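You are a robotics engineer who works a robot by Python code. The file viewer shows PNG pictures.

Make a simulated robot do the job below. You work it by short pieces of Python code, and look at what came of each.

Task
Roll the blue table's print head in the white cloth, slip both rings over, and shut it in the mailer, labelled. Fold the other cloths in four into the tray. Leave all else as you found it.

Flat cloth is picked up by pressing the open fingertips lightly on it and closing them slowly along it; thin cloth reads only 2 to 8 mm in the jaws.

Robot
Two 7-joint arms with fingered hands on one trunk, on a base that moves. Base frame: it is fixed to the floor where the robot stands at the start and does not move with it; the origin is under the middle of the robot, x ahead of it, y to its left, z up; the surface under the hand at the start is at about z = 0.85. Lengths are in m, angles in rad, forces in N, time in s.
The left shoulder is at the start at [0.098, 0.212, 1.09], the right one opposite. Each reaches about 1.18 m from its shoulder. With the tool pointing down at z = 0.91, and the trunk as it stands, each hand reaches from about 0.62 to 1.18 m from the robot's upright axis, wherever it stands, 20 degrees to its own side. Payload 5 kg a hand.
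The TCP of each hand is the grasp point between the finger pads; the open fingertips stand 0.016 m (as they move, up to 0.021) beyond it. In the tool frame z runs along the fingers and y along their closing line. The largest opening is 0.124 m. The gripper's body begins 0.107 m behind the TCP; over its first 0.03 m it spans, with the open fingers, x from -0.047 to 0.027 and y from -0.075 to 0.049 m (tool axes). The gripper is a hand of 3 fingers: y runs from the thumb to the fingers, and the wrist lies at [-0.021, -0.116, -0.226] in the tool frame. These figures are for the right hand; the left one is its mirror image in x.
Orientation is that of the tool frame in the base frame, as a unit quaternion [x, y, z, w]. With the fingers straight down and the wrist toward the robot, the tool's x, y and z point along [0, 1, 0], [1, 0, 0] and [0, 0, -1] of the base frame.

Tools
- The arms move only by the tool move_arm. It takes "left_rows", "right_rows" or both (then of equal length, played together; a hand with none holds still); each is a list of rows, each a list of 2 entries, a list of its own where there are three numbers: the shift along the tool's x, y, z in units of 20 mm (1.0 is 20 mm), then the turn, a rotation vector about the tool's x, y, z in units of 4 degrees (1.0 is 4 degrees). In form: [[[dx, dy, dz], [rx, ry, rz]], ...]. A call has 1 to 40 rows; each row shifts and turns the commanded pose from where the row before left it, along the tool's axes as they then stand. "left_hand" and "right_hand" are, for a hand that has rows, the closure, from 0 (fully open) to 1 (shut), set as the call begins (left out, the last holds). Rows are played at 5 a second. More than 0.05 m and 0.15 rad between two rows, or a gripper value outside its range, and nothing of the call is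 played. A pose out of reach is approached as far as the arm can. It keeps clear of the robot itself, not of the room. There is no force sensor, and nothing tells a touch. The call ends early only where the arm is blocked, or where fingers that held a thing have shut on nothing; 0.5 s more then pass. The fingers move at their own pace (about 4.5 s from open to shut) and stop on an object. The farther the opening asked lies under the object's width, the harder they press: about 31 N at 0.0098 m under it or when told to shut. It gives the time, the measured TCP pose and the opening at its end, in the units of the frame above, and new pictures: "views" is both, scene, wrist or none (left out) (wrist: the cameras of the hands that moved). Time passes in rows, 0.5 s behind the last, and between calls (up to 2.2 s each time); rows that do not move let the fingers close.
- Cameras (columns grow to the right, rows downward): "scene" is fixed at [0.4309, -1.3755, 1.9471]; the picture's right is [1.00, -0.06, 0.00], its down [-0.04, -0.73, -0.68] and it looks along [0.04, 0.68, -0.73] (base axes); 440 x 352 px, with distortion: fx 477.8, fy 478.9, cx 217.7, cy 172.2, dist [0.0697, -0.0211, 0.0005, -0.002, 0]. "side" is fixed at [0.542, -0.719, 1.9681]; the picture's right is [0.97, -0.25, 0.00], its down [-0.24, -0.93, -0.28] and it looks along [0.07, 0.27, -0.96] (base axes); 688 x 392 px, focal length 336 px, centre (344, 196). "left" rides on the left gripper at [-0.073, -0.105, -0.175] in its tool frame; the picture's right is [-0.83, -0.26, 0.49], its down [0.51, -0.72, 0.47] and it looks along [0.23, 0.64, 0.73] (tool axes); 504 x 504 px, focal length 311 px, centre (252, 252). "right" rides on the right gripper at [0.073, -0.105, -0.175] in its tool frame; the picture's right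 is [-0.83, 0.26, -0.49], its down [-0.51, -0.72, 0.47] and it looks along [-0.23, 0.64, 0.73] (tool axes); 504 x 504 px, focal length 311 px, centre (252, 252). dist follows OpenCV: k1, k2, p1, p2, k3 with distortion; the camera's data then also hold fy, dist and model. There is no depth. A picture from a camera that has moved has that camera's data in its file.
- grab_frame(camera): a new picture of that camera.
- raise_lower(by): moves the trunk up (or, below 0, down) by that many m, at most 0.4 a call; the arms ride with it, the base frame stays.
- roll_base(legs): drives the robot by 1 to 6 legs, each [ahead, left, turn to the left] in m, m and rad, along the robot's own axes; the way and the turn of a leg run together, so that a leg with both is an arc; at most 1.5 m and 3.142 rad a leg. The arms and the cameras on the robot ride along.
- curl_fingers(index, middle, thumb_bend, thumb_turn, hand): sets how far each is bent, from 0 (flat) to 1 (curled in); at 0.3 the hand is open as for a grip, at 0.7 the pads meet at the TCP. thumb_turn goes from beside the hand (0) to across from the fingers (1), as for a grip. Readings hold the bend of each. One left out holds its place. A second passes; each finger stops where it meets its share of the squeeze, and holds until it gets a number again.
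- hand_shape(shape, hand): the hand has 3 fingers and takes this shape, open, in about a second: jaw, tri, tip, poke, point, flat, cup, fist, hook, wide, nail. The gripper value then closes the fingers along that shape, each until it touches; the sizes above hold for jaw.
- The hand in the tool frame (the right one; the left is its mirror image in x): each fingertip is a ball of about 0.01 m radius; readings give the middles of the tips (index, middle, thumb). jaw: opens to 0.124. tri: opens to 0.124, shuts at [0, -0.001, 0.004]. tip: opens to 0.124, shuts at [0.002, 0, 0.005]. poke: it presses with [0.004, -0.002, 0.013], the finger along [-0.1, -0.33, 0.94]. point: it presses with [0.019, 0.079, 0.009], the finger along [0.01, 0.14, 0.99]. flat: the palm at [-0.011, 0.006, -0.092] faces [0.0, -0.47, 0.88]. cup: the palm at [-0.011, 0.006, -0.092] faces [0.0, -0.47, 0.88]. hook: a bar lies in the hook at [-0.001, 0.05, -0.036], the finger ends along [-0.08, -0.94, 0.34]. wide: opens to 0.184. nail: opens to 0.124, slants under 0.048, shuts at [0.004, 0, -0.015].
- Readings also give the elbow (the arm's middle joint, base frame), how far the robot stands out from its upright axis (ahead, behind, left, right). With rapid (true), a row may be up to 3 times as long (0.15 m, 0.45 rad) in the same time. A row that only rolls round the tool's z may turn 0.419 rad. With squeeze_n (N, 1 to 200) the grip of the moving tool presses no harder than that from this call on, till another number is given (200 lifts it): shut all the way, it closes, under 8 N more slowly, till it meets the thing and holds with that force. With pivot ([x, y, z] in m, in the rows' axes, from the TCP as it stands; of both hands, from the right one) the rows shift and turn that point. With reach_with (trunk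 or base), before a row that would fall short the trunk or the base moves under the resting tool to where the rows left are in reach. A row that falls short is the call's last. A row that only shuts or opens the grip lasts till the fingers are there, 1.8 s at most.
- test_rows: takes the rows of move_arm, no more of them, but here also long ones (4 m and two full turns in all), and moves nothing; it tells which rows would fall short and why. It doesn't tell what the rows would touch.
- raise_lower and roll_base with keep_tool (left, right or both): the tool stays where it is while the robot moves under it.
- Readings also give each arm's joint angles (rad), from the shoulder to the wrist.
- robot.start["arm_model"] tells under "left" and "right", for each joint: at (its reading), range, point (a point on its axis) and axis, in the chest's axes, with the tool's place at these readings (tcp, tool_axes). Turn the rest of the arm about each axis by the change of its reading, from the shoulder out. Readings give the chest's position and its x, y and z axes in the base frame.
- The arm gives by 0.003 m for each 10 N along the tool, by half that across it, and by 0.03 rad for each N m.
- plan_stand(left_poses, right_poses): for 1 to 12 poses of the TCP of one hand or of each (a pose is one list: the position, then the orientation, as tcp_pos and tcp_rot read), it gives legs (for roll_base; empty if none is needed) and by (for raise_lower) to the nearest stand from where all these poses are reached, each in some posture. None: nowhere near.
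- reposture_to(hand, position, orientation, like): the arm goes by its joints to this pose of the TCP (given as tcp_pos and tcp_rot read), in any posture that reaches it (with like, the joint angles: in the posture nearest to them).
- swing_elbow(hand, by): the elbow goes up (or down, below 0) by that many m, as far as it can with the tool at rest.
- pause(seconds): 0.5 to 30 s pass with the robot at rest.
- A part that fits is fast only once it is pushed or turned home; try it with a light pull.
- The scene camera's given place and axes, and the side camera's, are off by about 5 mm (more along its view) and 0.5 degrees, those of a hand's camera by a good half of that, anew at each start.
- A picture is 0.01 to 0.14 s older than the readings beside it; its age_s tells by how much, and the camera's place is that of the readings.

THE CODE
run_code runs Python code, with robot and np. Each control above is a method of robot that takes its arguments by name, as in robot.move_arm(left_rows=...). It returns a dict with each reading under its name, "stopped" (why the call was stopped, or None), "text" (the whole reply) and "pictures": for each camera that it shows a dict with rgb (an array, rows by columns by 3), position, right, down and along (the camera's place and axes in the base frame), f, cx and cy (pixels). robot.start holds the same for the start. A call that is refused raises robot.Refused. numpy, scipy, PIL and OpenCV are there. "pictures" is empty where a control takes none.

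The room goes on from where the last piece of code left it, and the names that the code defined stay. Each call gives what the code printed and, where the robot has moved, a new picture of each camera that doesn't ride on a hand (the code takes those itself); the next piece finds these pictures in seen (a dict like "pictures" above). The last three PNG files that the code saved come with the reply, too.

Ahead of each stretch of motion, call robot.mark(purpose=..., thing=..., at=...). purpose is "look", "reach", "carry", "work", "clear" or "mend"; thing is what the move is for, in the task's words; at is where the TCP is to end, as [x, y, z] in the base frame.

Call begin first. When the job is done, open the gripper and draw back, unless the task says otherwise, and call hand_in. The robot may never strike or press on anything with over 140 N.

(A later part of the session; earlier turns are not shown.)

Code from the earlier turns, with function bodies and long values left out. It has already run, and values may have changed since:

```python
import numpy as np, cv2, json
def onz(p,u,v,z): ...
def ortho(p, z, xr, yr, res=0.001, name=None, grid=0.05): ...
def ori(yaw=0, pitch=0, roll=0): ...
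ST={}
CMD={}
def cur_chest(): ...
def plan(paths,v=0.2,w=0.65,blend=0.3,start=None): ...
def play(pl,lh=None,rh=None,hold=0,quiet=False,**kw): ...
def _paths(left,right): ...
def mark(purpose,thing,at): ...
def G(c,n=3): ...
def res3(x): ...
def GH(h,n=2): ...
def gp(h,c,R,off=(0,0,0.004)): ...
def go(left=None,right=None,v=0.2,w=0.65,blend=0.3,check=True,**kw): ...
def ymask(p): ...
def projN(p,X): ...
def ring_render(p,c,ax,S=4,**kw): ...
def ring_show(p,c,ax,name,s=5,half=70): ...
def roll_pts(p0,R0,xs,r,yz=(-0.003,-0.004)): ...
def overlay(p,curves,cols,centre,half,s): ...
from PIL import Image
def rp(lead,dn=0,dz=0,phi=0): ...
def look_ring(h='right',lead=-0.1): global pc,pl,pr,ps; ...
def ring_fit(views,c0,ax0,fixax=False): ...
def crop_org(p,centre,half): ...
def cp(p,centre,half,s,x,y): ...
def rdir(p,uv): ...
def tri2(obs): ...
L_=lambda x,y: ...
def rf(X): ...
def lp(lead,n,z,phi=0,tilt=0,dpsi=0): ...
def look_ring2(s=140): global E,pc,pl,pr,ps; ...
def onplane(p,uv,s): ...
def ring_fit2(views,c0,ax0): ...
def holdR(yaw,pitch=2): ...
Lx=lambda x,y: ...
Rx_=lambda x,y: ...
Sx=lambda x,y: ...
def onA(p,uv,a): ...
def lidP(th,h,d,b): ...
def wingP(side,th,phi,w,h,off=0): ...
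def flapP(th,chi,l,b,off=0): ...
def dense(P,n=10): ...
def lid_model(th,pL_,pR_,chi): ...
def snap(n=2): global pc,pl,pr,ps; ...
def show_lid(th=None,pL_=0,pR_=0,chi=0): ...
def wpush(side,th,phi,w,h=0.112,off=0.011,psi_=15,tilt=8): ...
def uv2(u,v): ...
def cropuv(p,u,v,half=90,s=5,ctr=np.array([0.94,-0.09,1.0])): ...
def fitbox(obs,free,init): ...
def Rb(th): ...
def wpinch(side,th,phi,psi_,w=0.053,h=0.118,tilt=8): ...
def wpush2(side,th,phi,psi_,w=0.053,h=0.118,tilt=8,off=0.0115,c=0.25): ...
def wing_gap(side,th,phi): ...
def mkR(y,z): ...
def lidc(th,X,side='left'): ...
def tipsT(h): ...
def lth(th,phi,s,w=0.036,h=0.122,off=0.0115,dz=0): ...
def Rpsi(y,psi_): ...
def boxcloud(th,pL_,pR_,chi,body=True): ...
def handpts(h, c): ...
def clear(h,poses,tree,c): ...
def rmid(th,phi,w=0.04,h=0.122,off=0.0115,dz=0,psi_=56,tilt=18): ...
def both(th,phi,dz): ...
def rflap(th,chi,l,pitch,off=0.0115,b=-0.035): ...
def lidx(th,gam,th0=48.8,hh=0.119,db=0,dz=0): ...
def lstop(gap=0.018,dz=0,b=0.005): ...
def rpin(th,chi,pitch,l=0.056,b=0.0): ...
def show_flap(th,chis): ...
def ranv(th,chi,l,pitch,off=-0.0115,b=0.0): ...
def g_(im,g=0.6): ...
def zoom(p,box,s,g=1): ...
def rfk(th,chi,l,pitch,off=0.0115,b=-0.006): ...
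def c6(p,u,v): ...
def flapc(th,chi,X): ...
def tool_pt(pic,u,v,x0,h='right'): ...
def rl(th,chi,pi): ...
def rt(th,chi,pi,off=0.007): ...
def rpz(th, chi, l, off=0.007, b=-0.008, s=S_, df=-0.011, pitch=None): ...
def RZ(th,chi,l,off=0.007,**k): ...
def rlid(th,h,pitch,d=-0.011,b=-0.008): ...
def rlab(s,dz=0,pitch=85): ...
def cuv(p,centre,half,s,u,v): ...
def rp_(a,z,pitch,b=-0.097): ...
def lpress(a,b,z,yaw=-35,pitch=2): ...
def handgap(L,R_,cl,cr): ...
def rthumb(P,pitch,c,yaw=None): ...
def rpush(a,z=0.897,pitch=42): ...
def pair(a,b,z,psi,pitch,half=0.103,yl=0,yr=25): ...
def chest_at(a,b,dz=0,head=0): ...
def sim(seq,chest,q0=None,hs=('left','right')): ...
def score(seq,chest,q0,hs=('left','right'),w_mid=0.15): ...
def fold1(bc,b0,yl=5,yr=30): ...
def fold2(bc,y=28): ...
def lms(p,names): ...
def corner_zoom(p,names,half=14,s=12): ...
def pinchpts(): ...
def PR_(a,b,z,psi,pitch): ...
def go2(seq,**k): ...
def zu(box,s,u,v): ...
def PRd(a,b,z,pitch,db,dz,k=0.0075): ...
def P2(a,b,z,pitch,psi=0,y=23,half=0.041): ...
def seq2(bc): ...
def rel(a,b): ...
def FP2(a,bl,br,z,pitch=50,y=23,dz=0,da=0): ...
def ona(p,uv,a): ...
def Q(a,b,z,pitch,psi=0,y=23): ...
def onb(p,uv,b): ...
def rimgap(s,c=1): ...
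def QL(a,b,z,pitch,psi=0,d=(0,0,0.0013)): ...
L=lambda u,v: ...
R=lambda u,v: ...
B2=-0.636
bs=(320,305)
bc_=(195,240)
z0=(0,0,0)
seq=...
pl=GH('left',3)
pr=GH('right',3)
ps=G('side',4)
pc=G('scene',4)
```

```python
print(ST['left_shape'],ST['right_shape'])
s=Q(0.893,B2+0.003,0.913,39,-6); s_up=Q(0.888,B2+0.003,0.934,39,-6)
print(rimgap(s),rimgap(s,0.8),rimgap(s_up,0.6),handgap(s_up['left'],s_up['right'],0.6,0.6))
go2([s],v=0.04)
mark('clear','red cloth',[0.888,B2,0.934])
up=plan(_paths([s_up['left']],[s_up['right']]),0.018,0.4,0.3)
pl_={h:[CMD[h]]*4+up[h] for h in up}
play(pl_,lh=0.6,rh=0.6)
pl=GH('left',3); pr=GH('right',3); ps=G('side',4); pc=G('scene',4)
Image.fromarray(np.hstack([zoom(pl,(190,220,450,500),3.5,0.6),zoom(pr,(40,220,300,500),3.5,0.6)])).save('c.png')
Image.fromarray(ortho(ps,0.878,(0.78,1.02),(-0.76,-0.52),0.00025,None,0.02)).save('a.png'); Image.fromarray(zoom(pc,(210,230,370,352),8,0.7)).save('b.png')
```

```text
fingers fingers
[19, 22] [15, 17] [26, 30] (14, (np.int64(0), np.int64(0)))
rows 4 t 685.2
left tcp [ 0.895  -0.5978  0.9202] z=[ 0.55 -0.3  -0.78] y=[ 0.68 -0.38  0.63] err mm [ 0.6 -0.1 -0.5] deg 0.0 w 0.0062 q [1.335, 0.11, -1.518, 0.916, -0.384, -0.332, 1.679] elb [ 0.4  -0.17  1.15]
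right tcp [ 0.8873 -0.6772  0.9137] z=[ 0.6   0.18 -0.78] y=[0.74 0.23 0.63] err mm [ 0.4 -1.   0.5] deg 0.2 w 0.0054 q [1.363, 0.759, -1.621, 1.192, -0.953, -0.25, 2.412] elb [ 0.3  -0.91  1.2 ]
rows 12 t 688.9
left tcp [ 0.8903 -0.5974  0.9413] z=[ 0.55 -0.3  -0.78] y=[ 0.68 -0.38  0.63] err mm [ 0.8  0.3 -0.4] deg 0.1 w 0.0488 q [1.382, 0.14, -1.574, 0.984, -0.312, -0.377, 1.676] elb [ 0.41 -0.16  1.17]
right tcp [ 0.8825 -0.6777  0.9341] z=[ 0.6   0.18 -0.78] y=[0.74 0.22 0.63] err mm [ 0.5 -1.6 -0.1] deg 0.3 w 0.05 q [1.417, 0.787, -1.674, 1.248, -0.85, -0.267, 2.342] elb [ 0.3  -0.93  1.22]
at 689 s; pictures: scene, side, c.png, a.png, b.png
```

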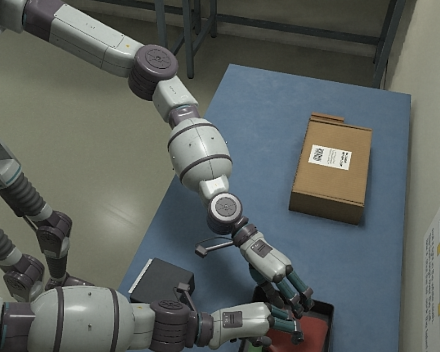

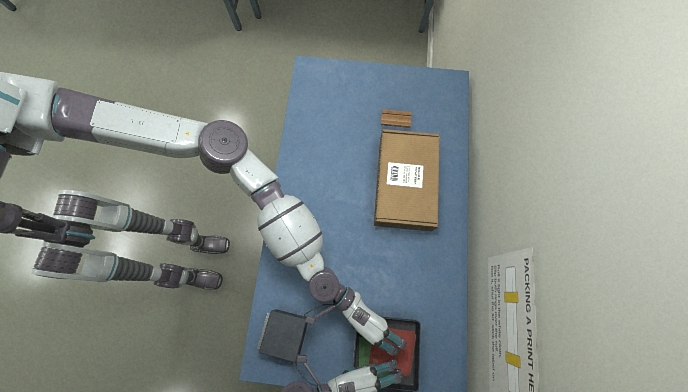

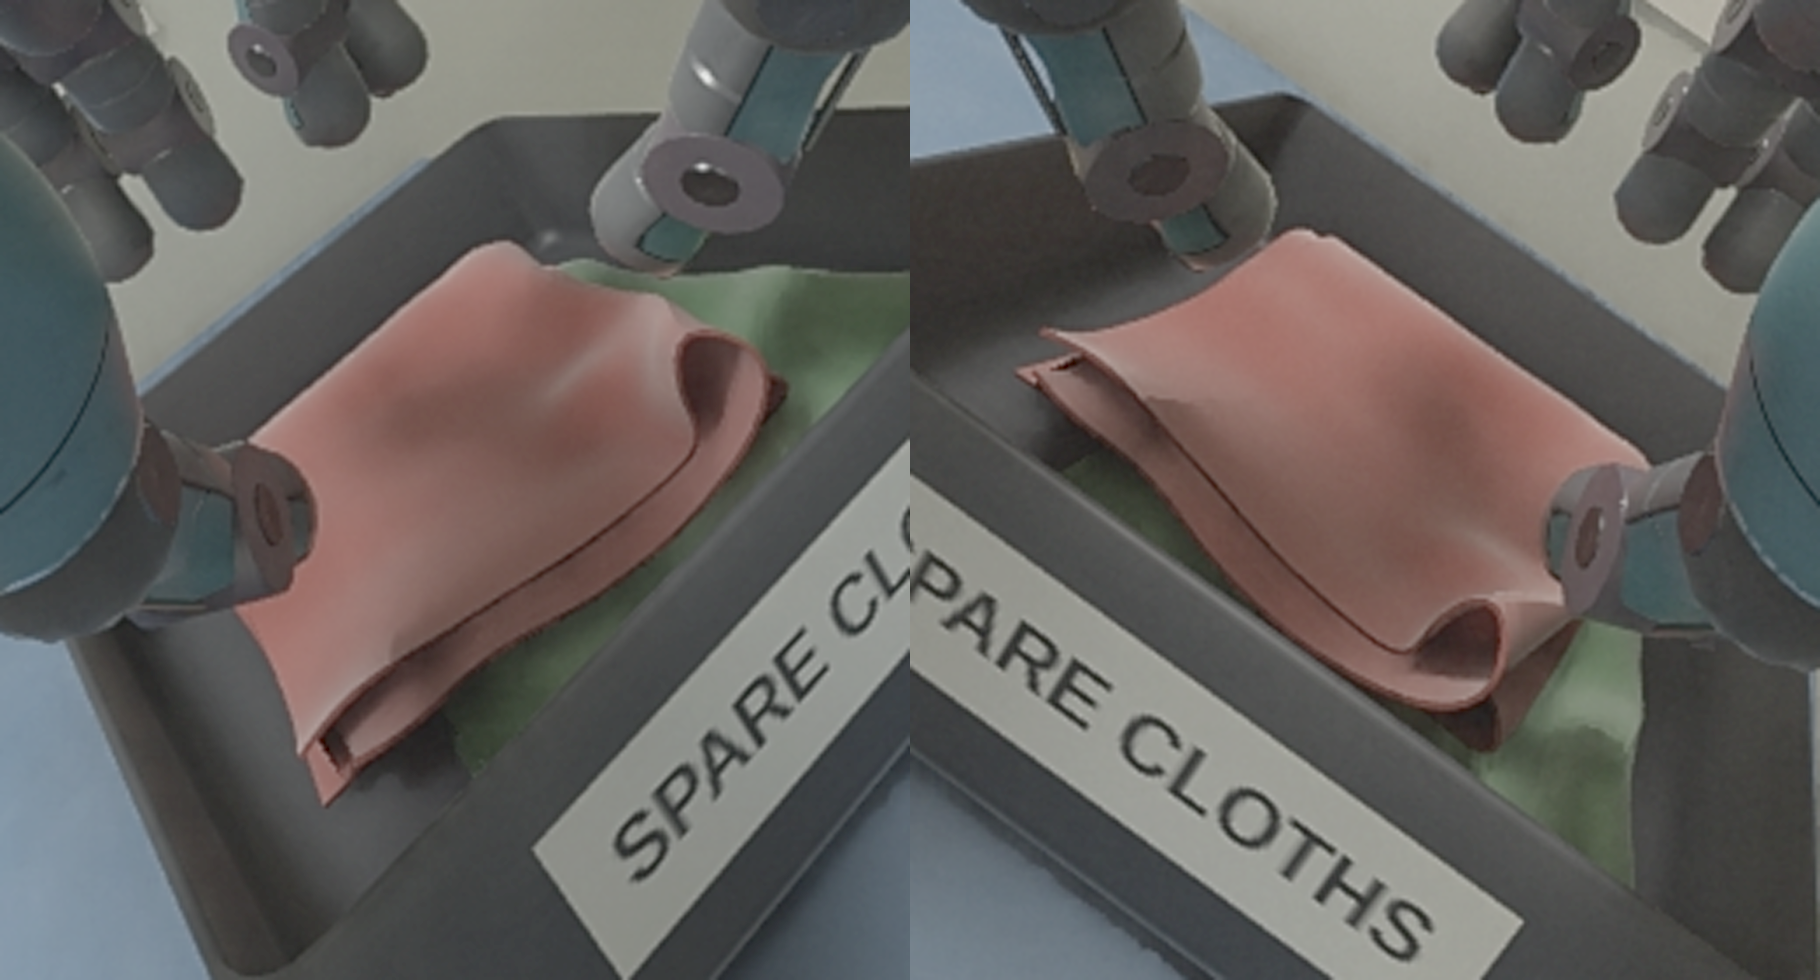

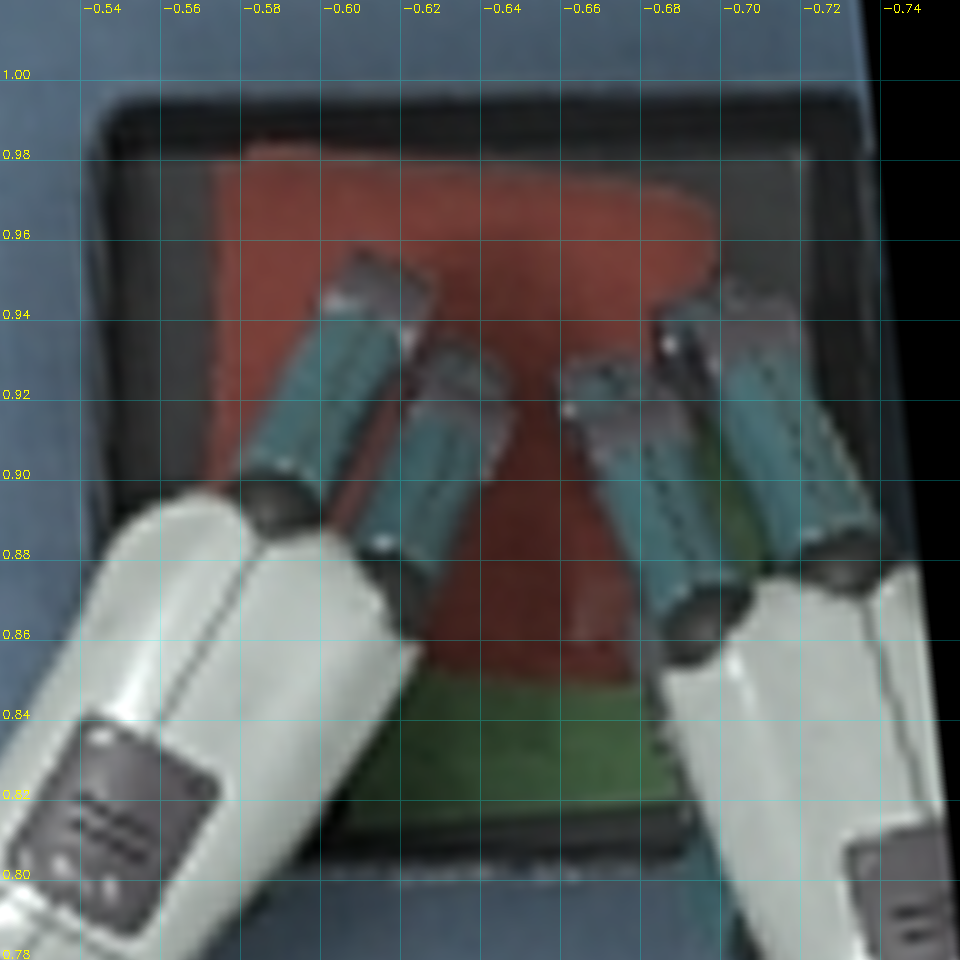

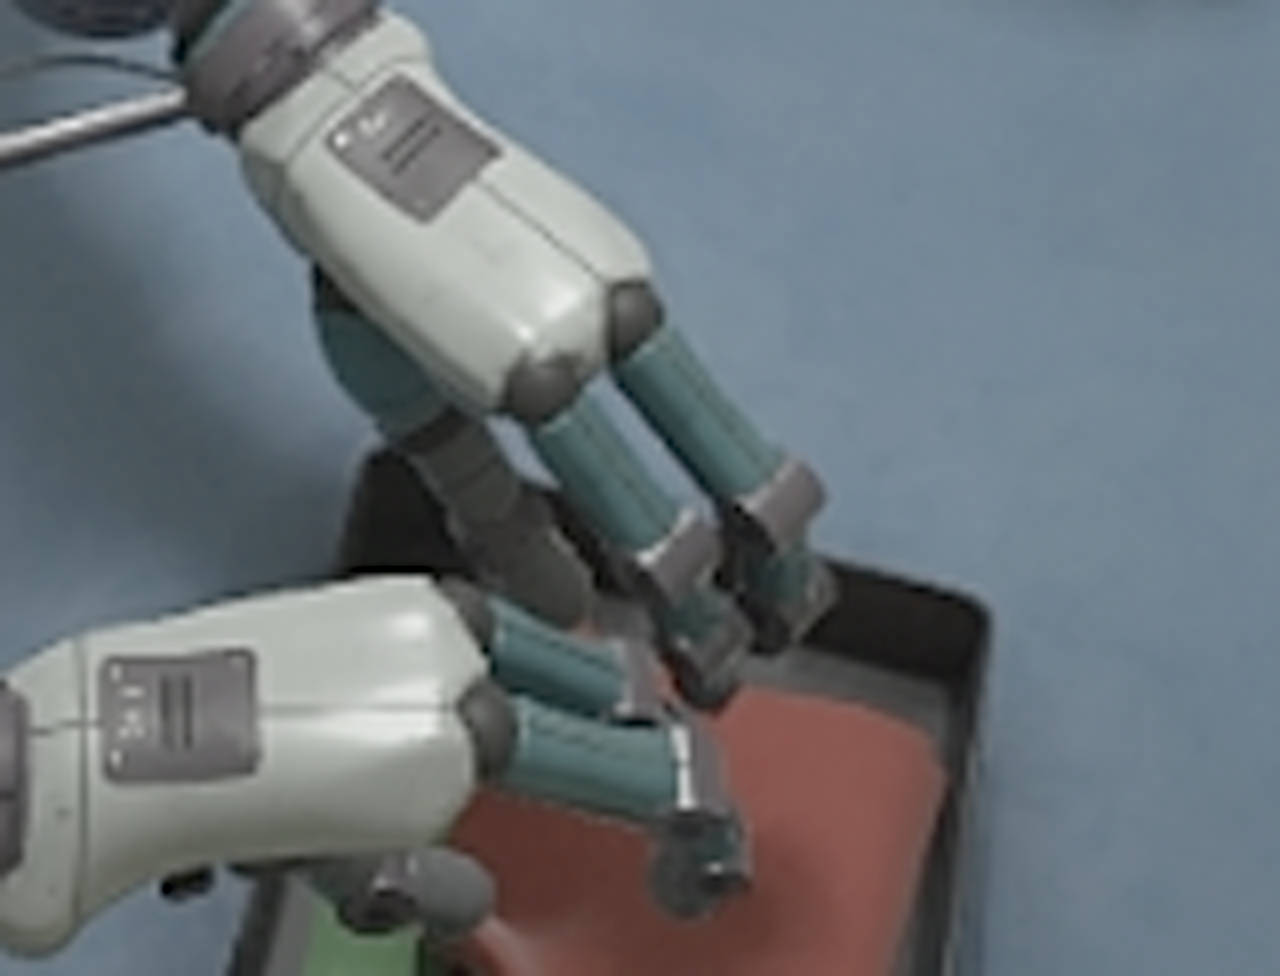

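```python
l,r_=CMD['left'],CMD['right']
L_=[(l[0]+[-0.01,0.02,0.06],l[1]),gp('left',[0.70,-0.45,1.08],ori(-20,45,0)),gp('left',[0.52,-0.28,1.10],ori(-10,50,0))]
R_=[(r_[0]+[-0.01,-0.012,0.06],r_[1]),gp('right',[0.70,-0.66,1.08],ori(15,45,0)),gp('right',[0.52,-0.60,1.10],ori(10,50,0))]
_=sim([{'left':a,'right':b} for a,b in zip(L_,R_)],cur_chest())
mark('clear','red cloth',[0.52,-0.44,1.10])
go(left=L_,right=R_,v=0.18,w=0.5,blend=0.5,lh=0,rh=0)
ps=G('side',8); pc=G('scene',8); pl=GH('left',3); pr=GH('right',3)
Image.fromarray(np.hstack([zoom(pl,(0,0,504,504),1.8,0.8),zoom(pr,(0,0,504,504),1.8,0.8)])).save('c.png')
Image.fromarray(ortho(ps,0.876,(0.78,1.02),(-0.76,-0.52),0.00025,None,0.02)).save('a.png'); Image.fromarray(zoom(pc,(230,275,350,352),11,0.7)).save('b.png')
```

```text
l [ 0.88 -0.58  1.  ] err 0.000 q [ 1.46  0.24 -1.59  1.16 -0.13 -0.45  1.54] marg 0.64 j2 elb [ 0.41 -0.11  1.2 ] wr [ 0.69 -0.45  1.1 ]
l [ 0.7  -0.45  1.09] err 0.000 q [ 1.28  0.63 -1.39  1.96 -0.23 -0.95  1.43] marg 0.55 j4 elb [0.32 0.07 1.17] wr [ 0.48 -0.35  1.17]
l [ 0.52 -0.28  1.11] err 0.000 q [ 0.94  1.04 -1.25  2.48 -0.51 -1.19  1.49] marg 0.04 j4 elb [0.16 0.21 1.16] wr [ 0.28 -0.22  1.16]
r [ 0.87 -0.69  0.99] err 0.000 q [ 1.49  0.86 -1.67  1.36 -0.57 -0.25  2.08] marg 0.89 j3 elb [ 0.28 -0.95  1.26] wr [ 0.66 -0.78  1.1 ]
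r [ 0.7  -0.67  1.08] err 0.000 q [ 1.37  1.18 -1.52  1.99 -0.4  -0.57  1.8 ] marg 0.53 j4 elb [ 0.16 -1.04  1.27] wr [ 0.47 -0.75  1.16]
r [ 0.52 -0.61  1.1 ] err 0.000 q [ 1.08  1.28 -1.42  2.45 -0.58 -1.02  1.75] marg 0.06 j4 elb [ 0.09 -1.06  1.25] wr [ 0.28 -0.67  1.16]
rows 18 t 693.2
left tcp [ 0.5184 -0.2834  1.1066] z=[ 0.75 -0.13 -0.64] y=[ 0.63 -0.11  0.76] err mm [ 0.9 -0.4 -0.6] deg 0.2 w 0.1164 q [1.304, 1.061, -1.648, 2.477, -0.518, -1.283, 1.674] elb [0.2  0.21 1.23]
right tcp [ 0.5184 -0.6068  1.1   ] z=[ 0.75  0.13 -0.64] y=[0.63 0.11 0.77] err mm [ 0.4 -1.4  0.3] deg 0.1 w 0.1236 q [1.616, 1.265, -2.004, 2.454, -0.616, -1.112, 1.904] elb [ 0.13 -1.06  1.31]
at 697 s; pictures: scene, side, c.png, a.png, b.png
```

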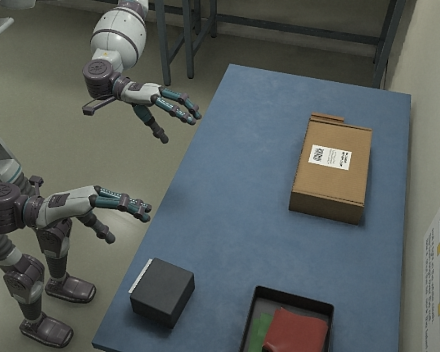

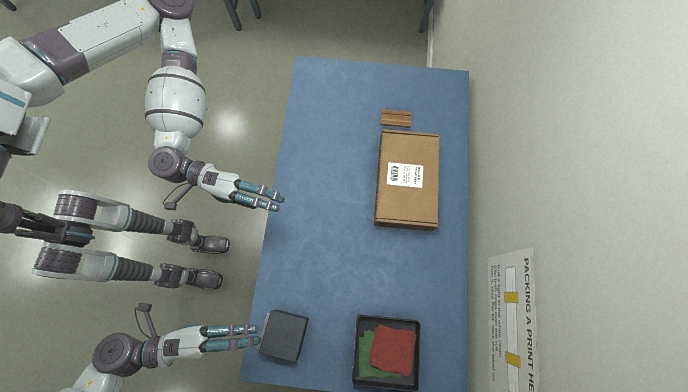

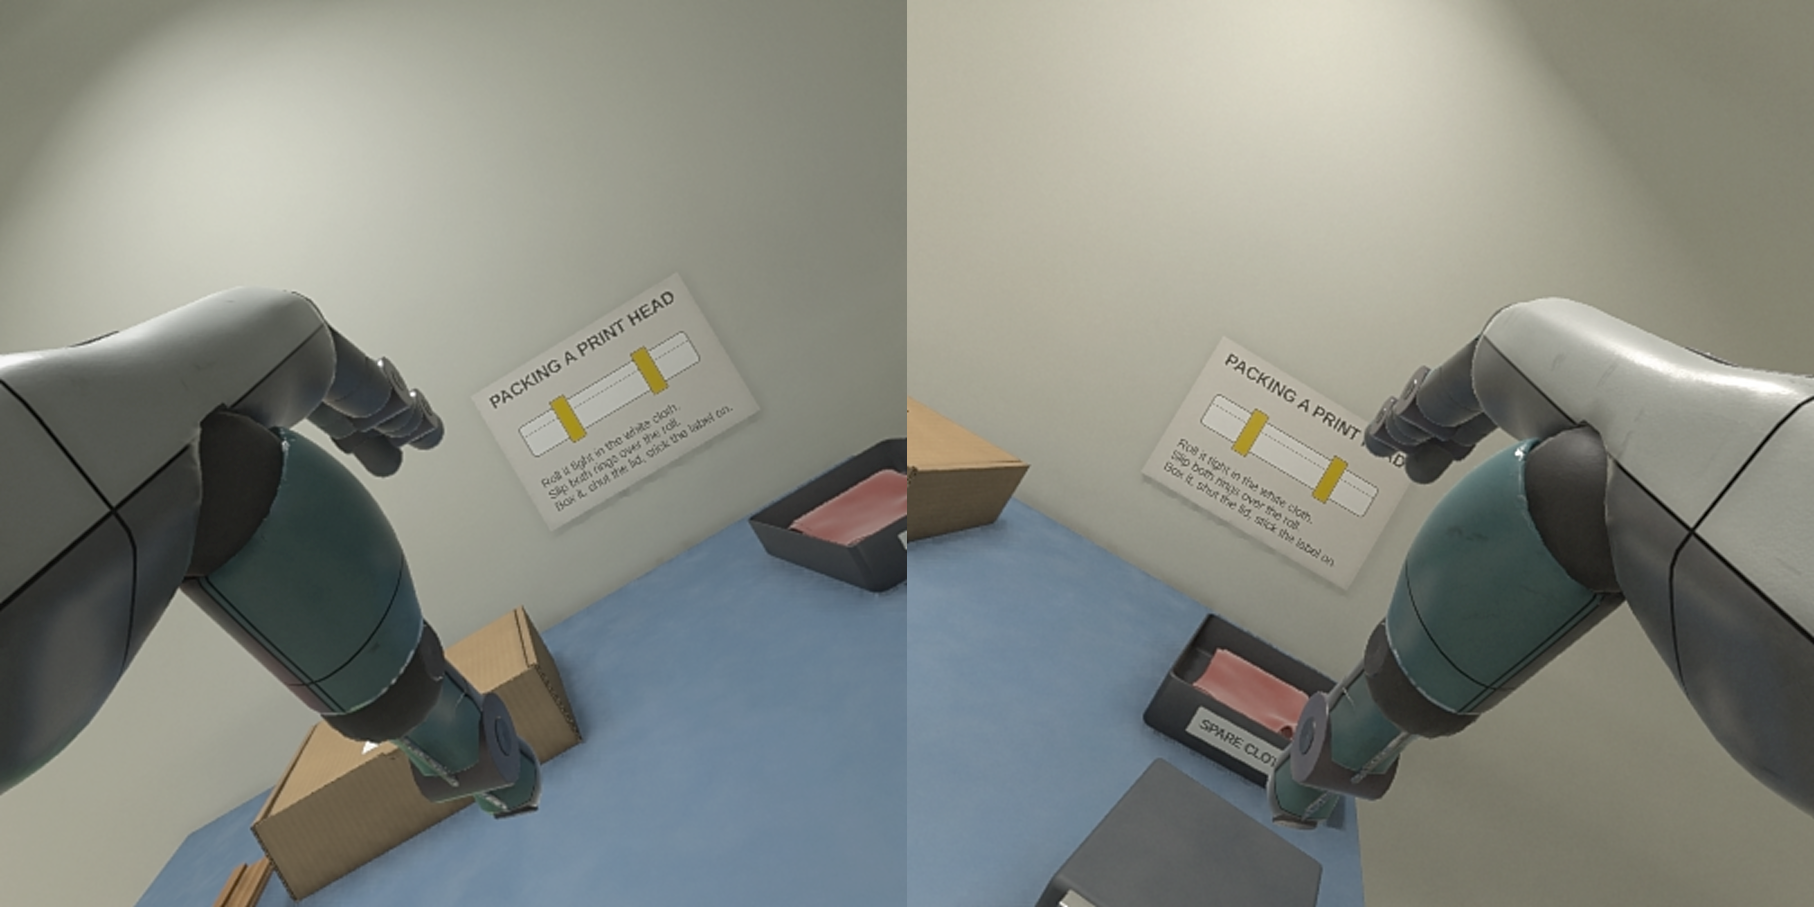

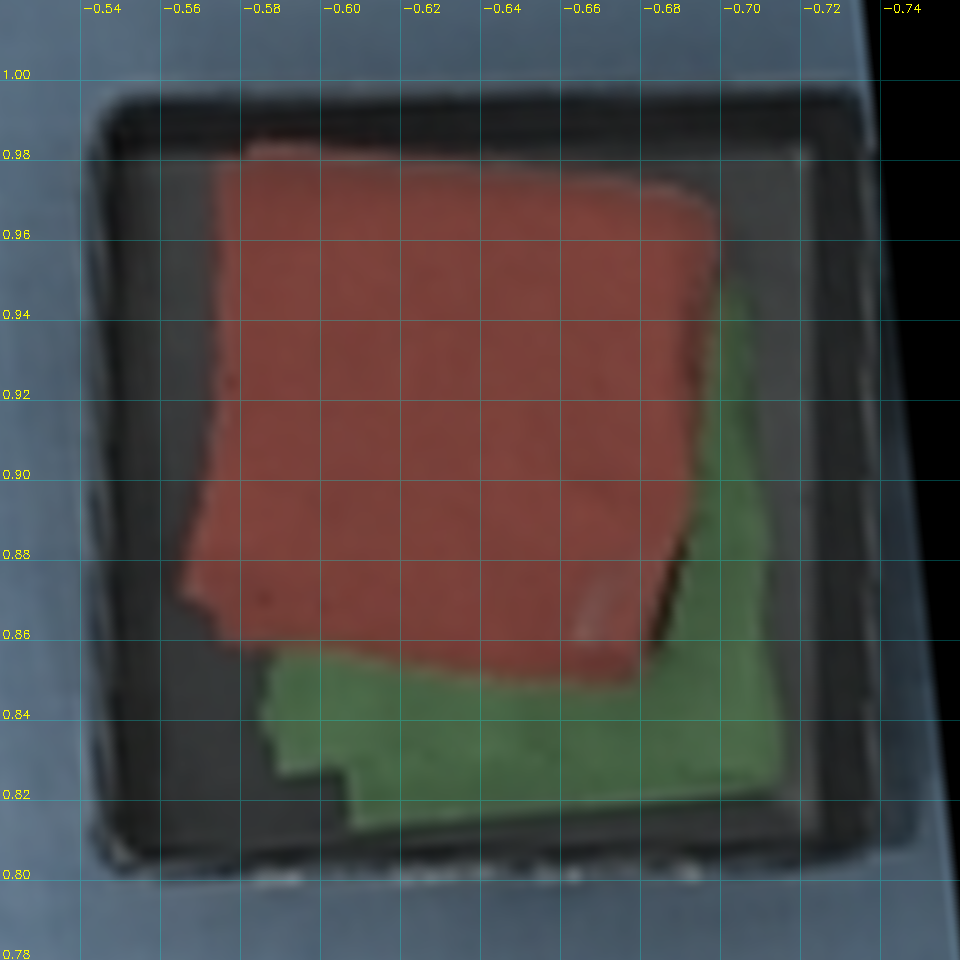

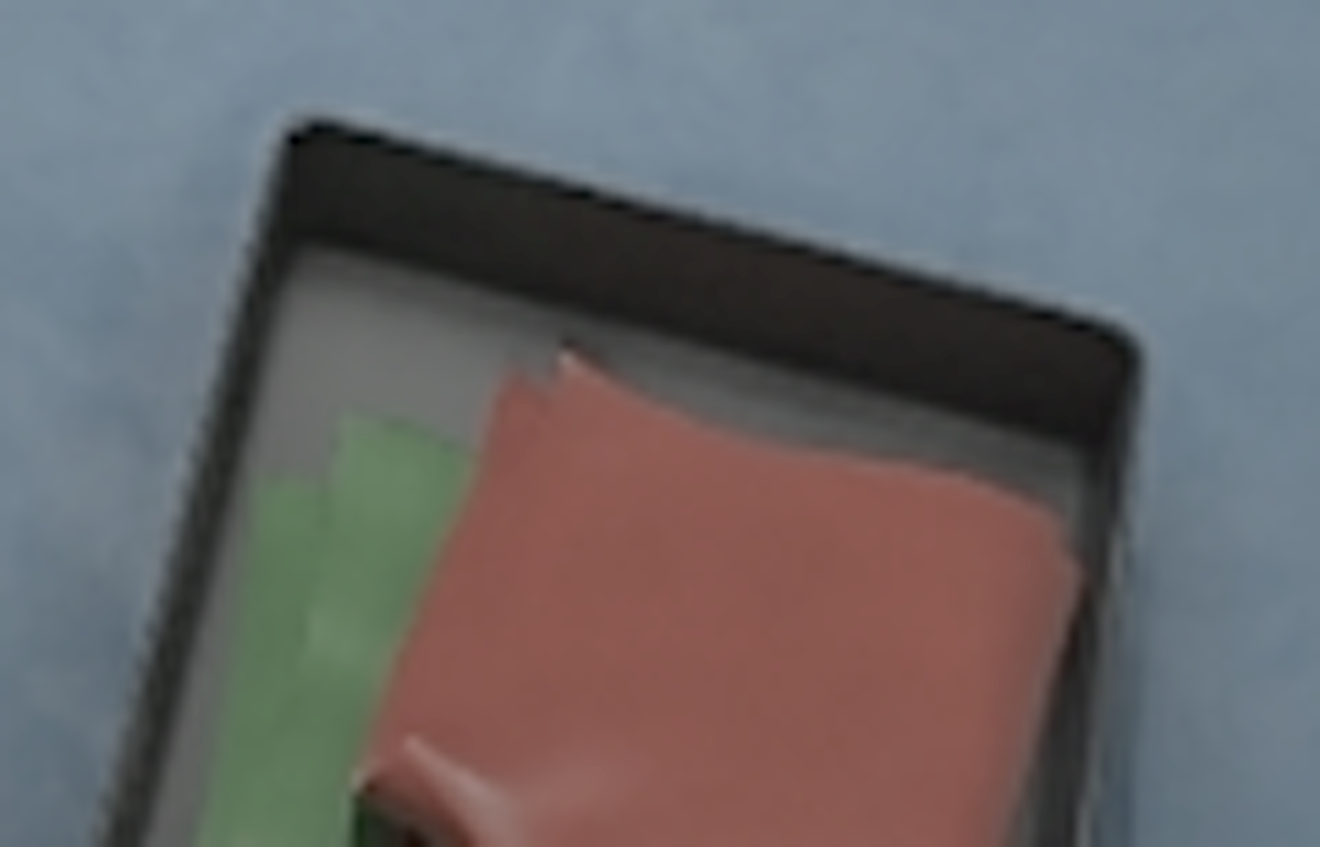

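```python
for z in(0.89,0.90,0.91): print(onz(pc,*zu((230,275),11,412,738),z).round(4))
s0=robot.start['pictures']
Image.fromarray(np.vstack([zoom(s0['side'],(230,40,490,392),2.6),zoom(ps,(230,40,490,392),2.6)]).reshape(2,-1,676,3).transpose(1,0,2,3).reshape(-1,1352,3)).save('a.png')
pr=GH('right',6)
Image.fromarray(zoom(pr,(125,330,245,450),9,0.7)).save('b.png')
Image.fromarray(np.hstack([zoom(ps,(365,120,450,240),8),zoom(pc,(280,110,385,230),8)])).save('c.png')
```

```text
[ 0.8597 -0.6727  0.89  ]
[ 0.8599 -0.6771  0.9   ]
[ 0.8602 -0.6816  0.91  ]
at 699 s; pictures: a.png, b.png, c.png
```

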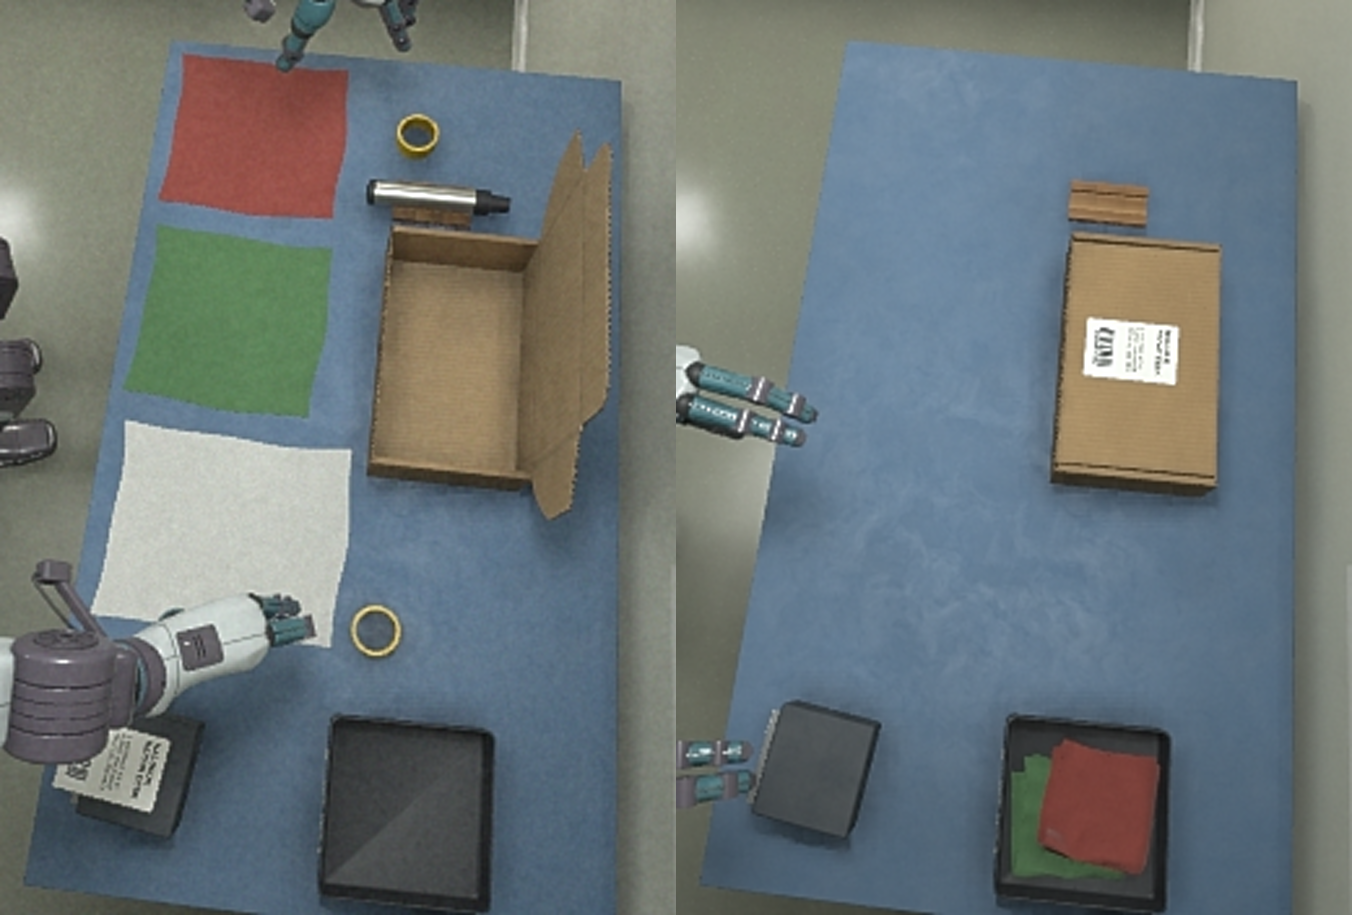

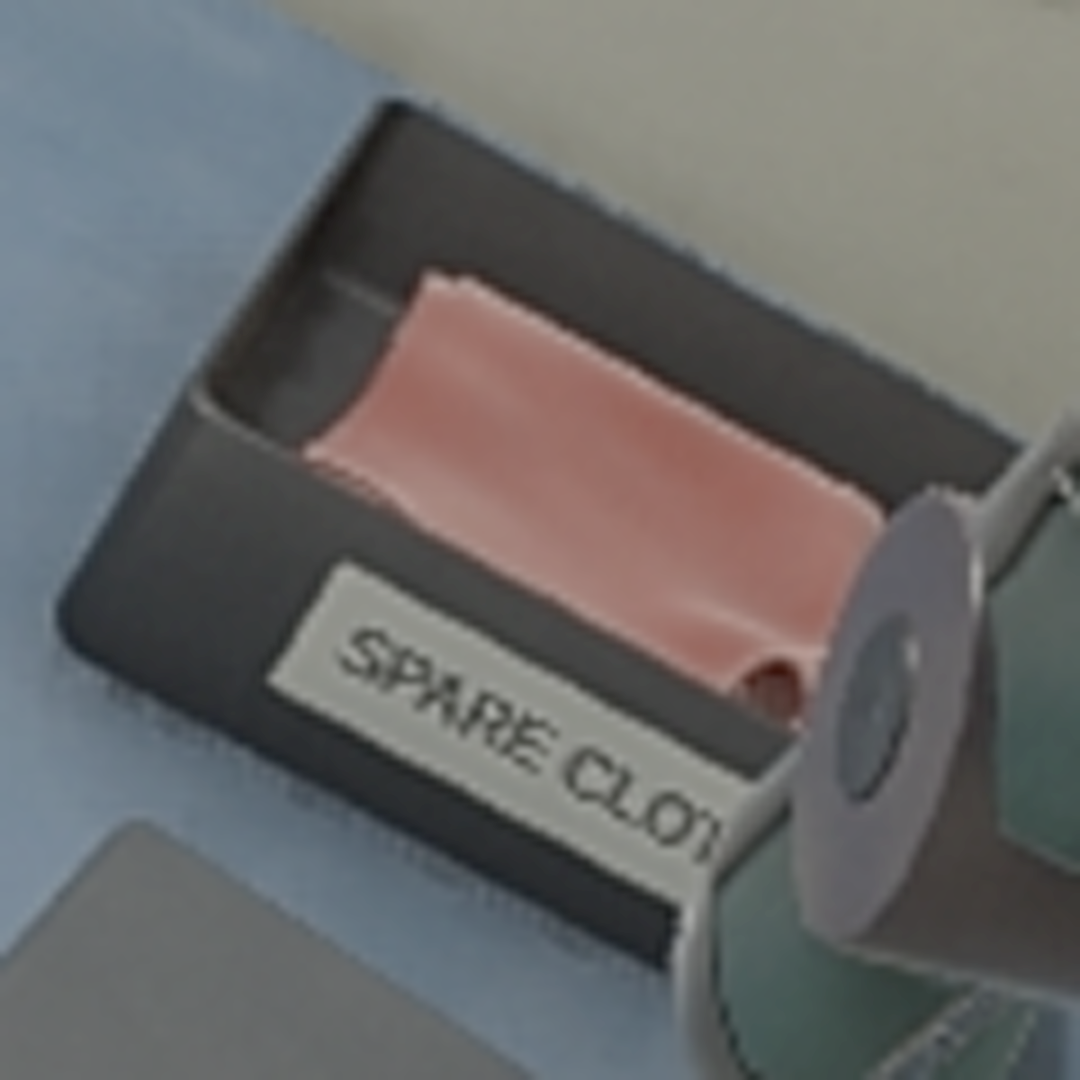

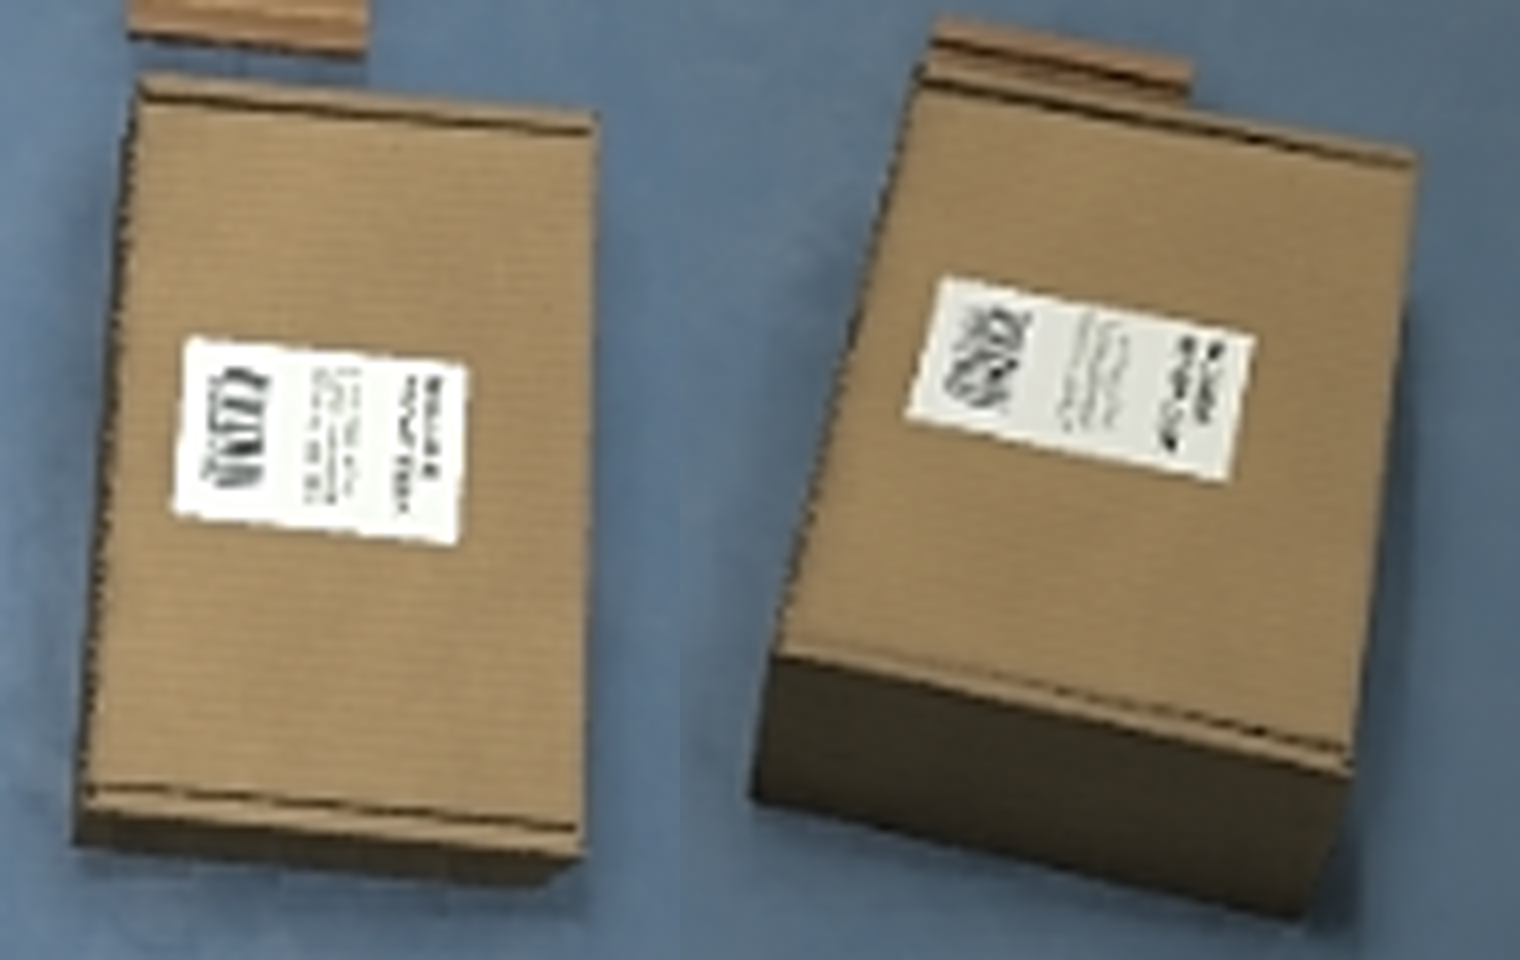

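Request:
hand_in()

```text
Handed in.
```

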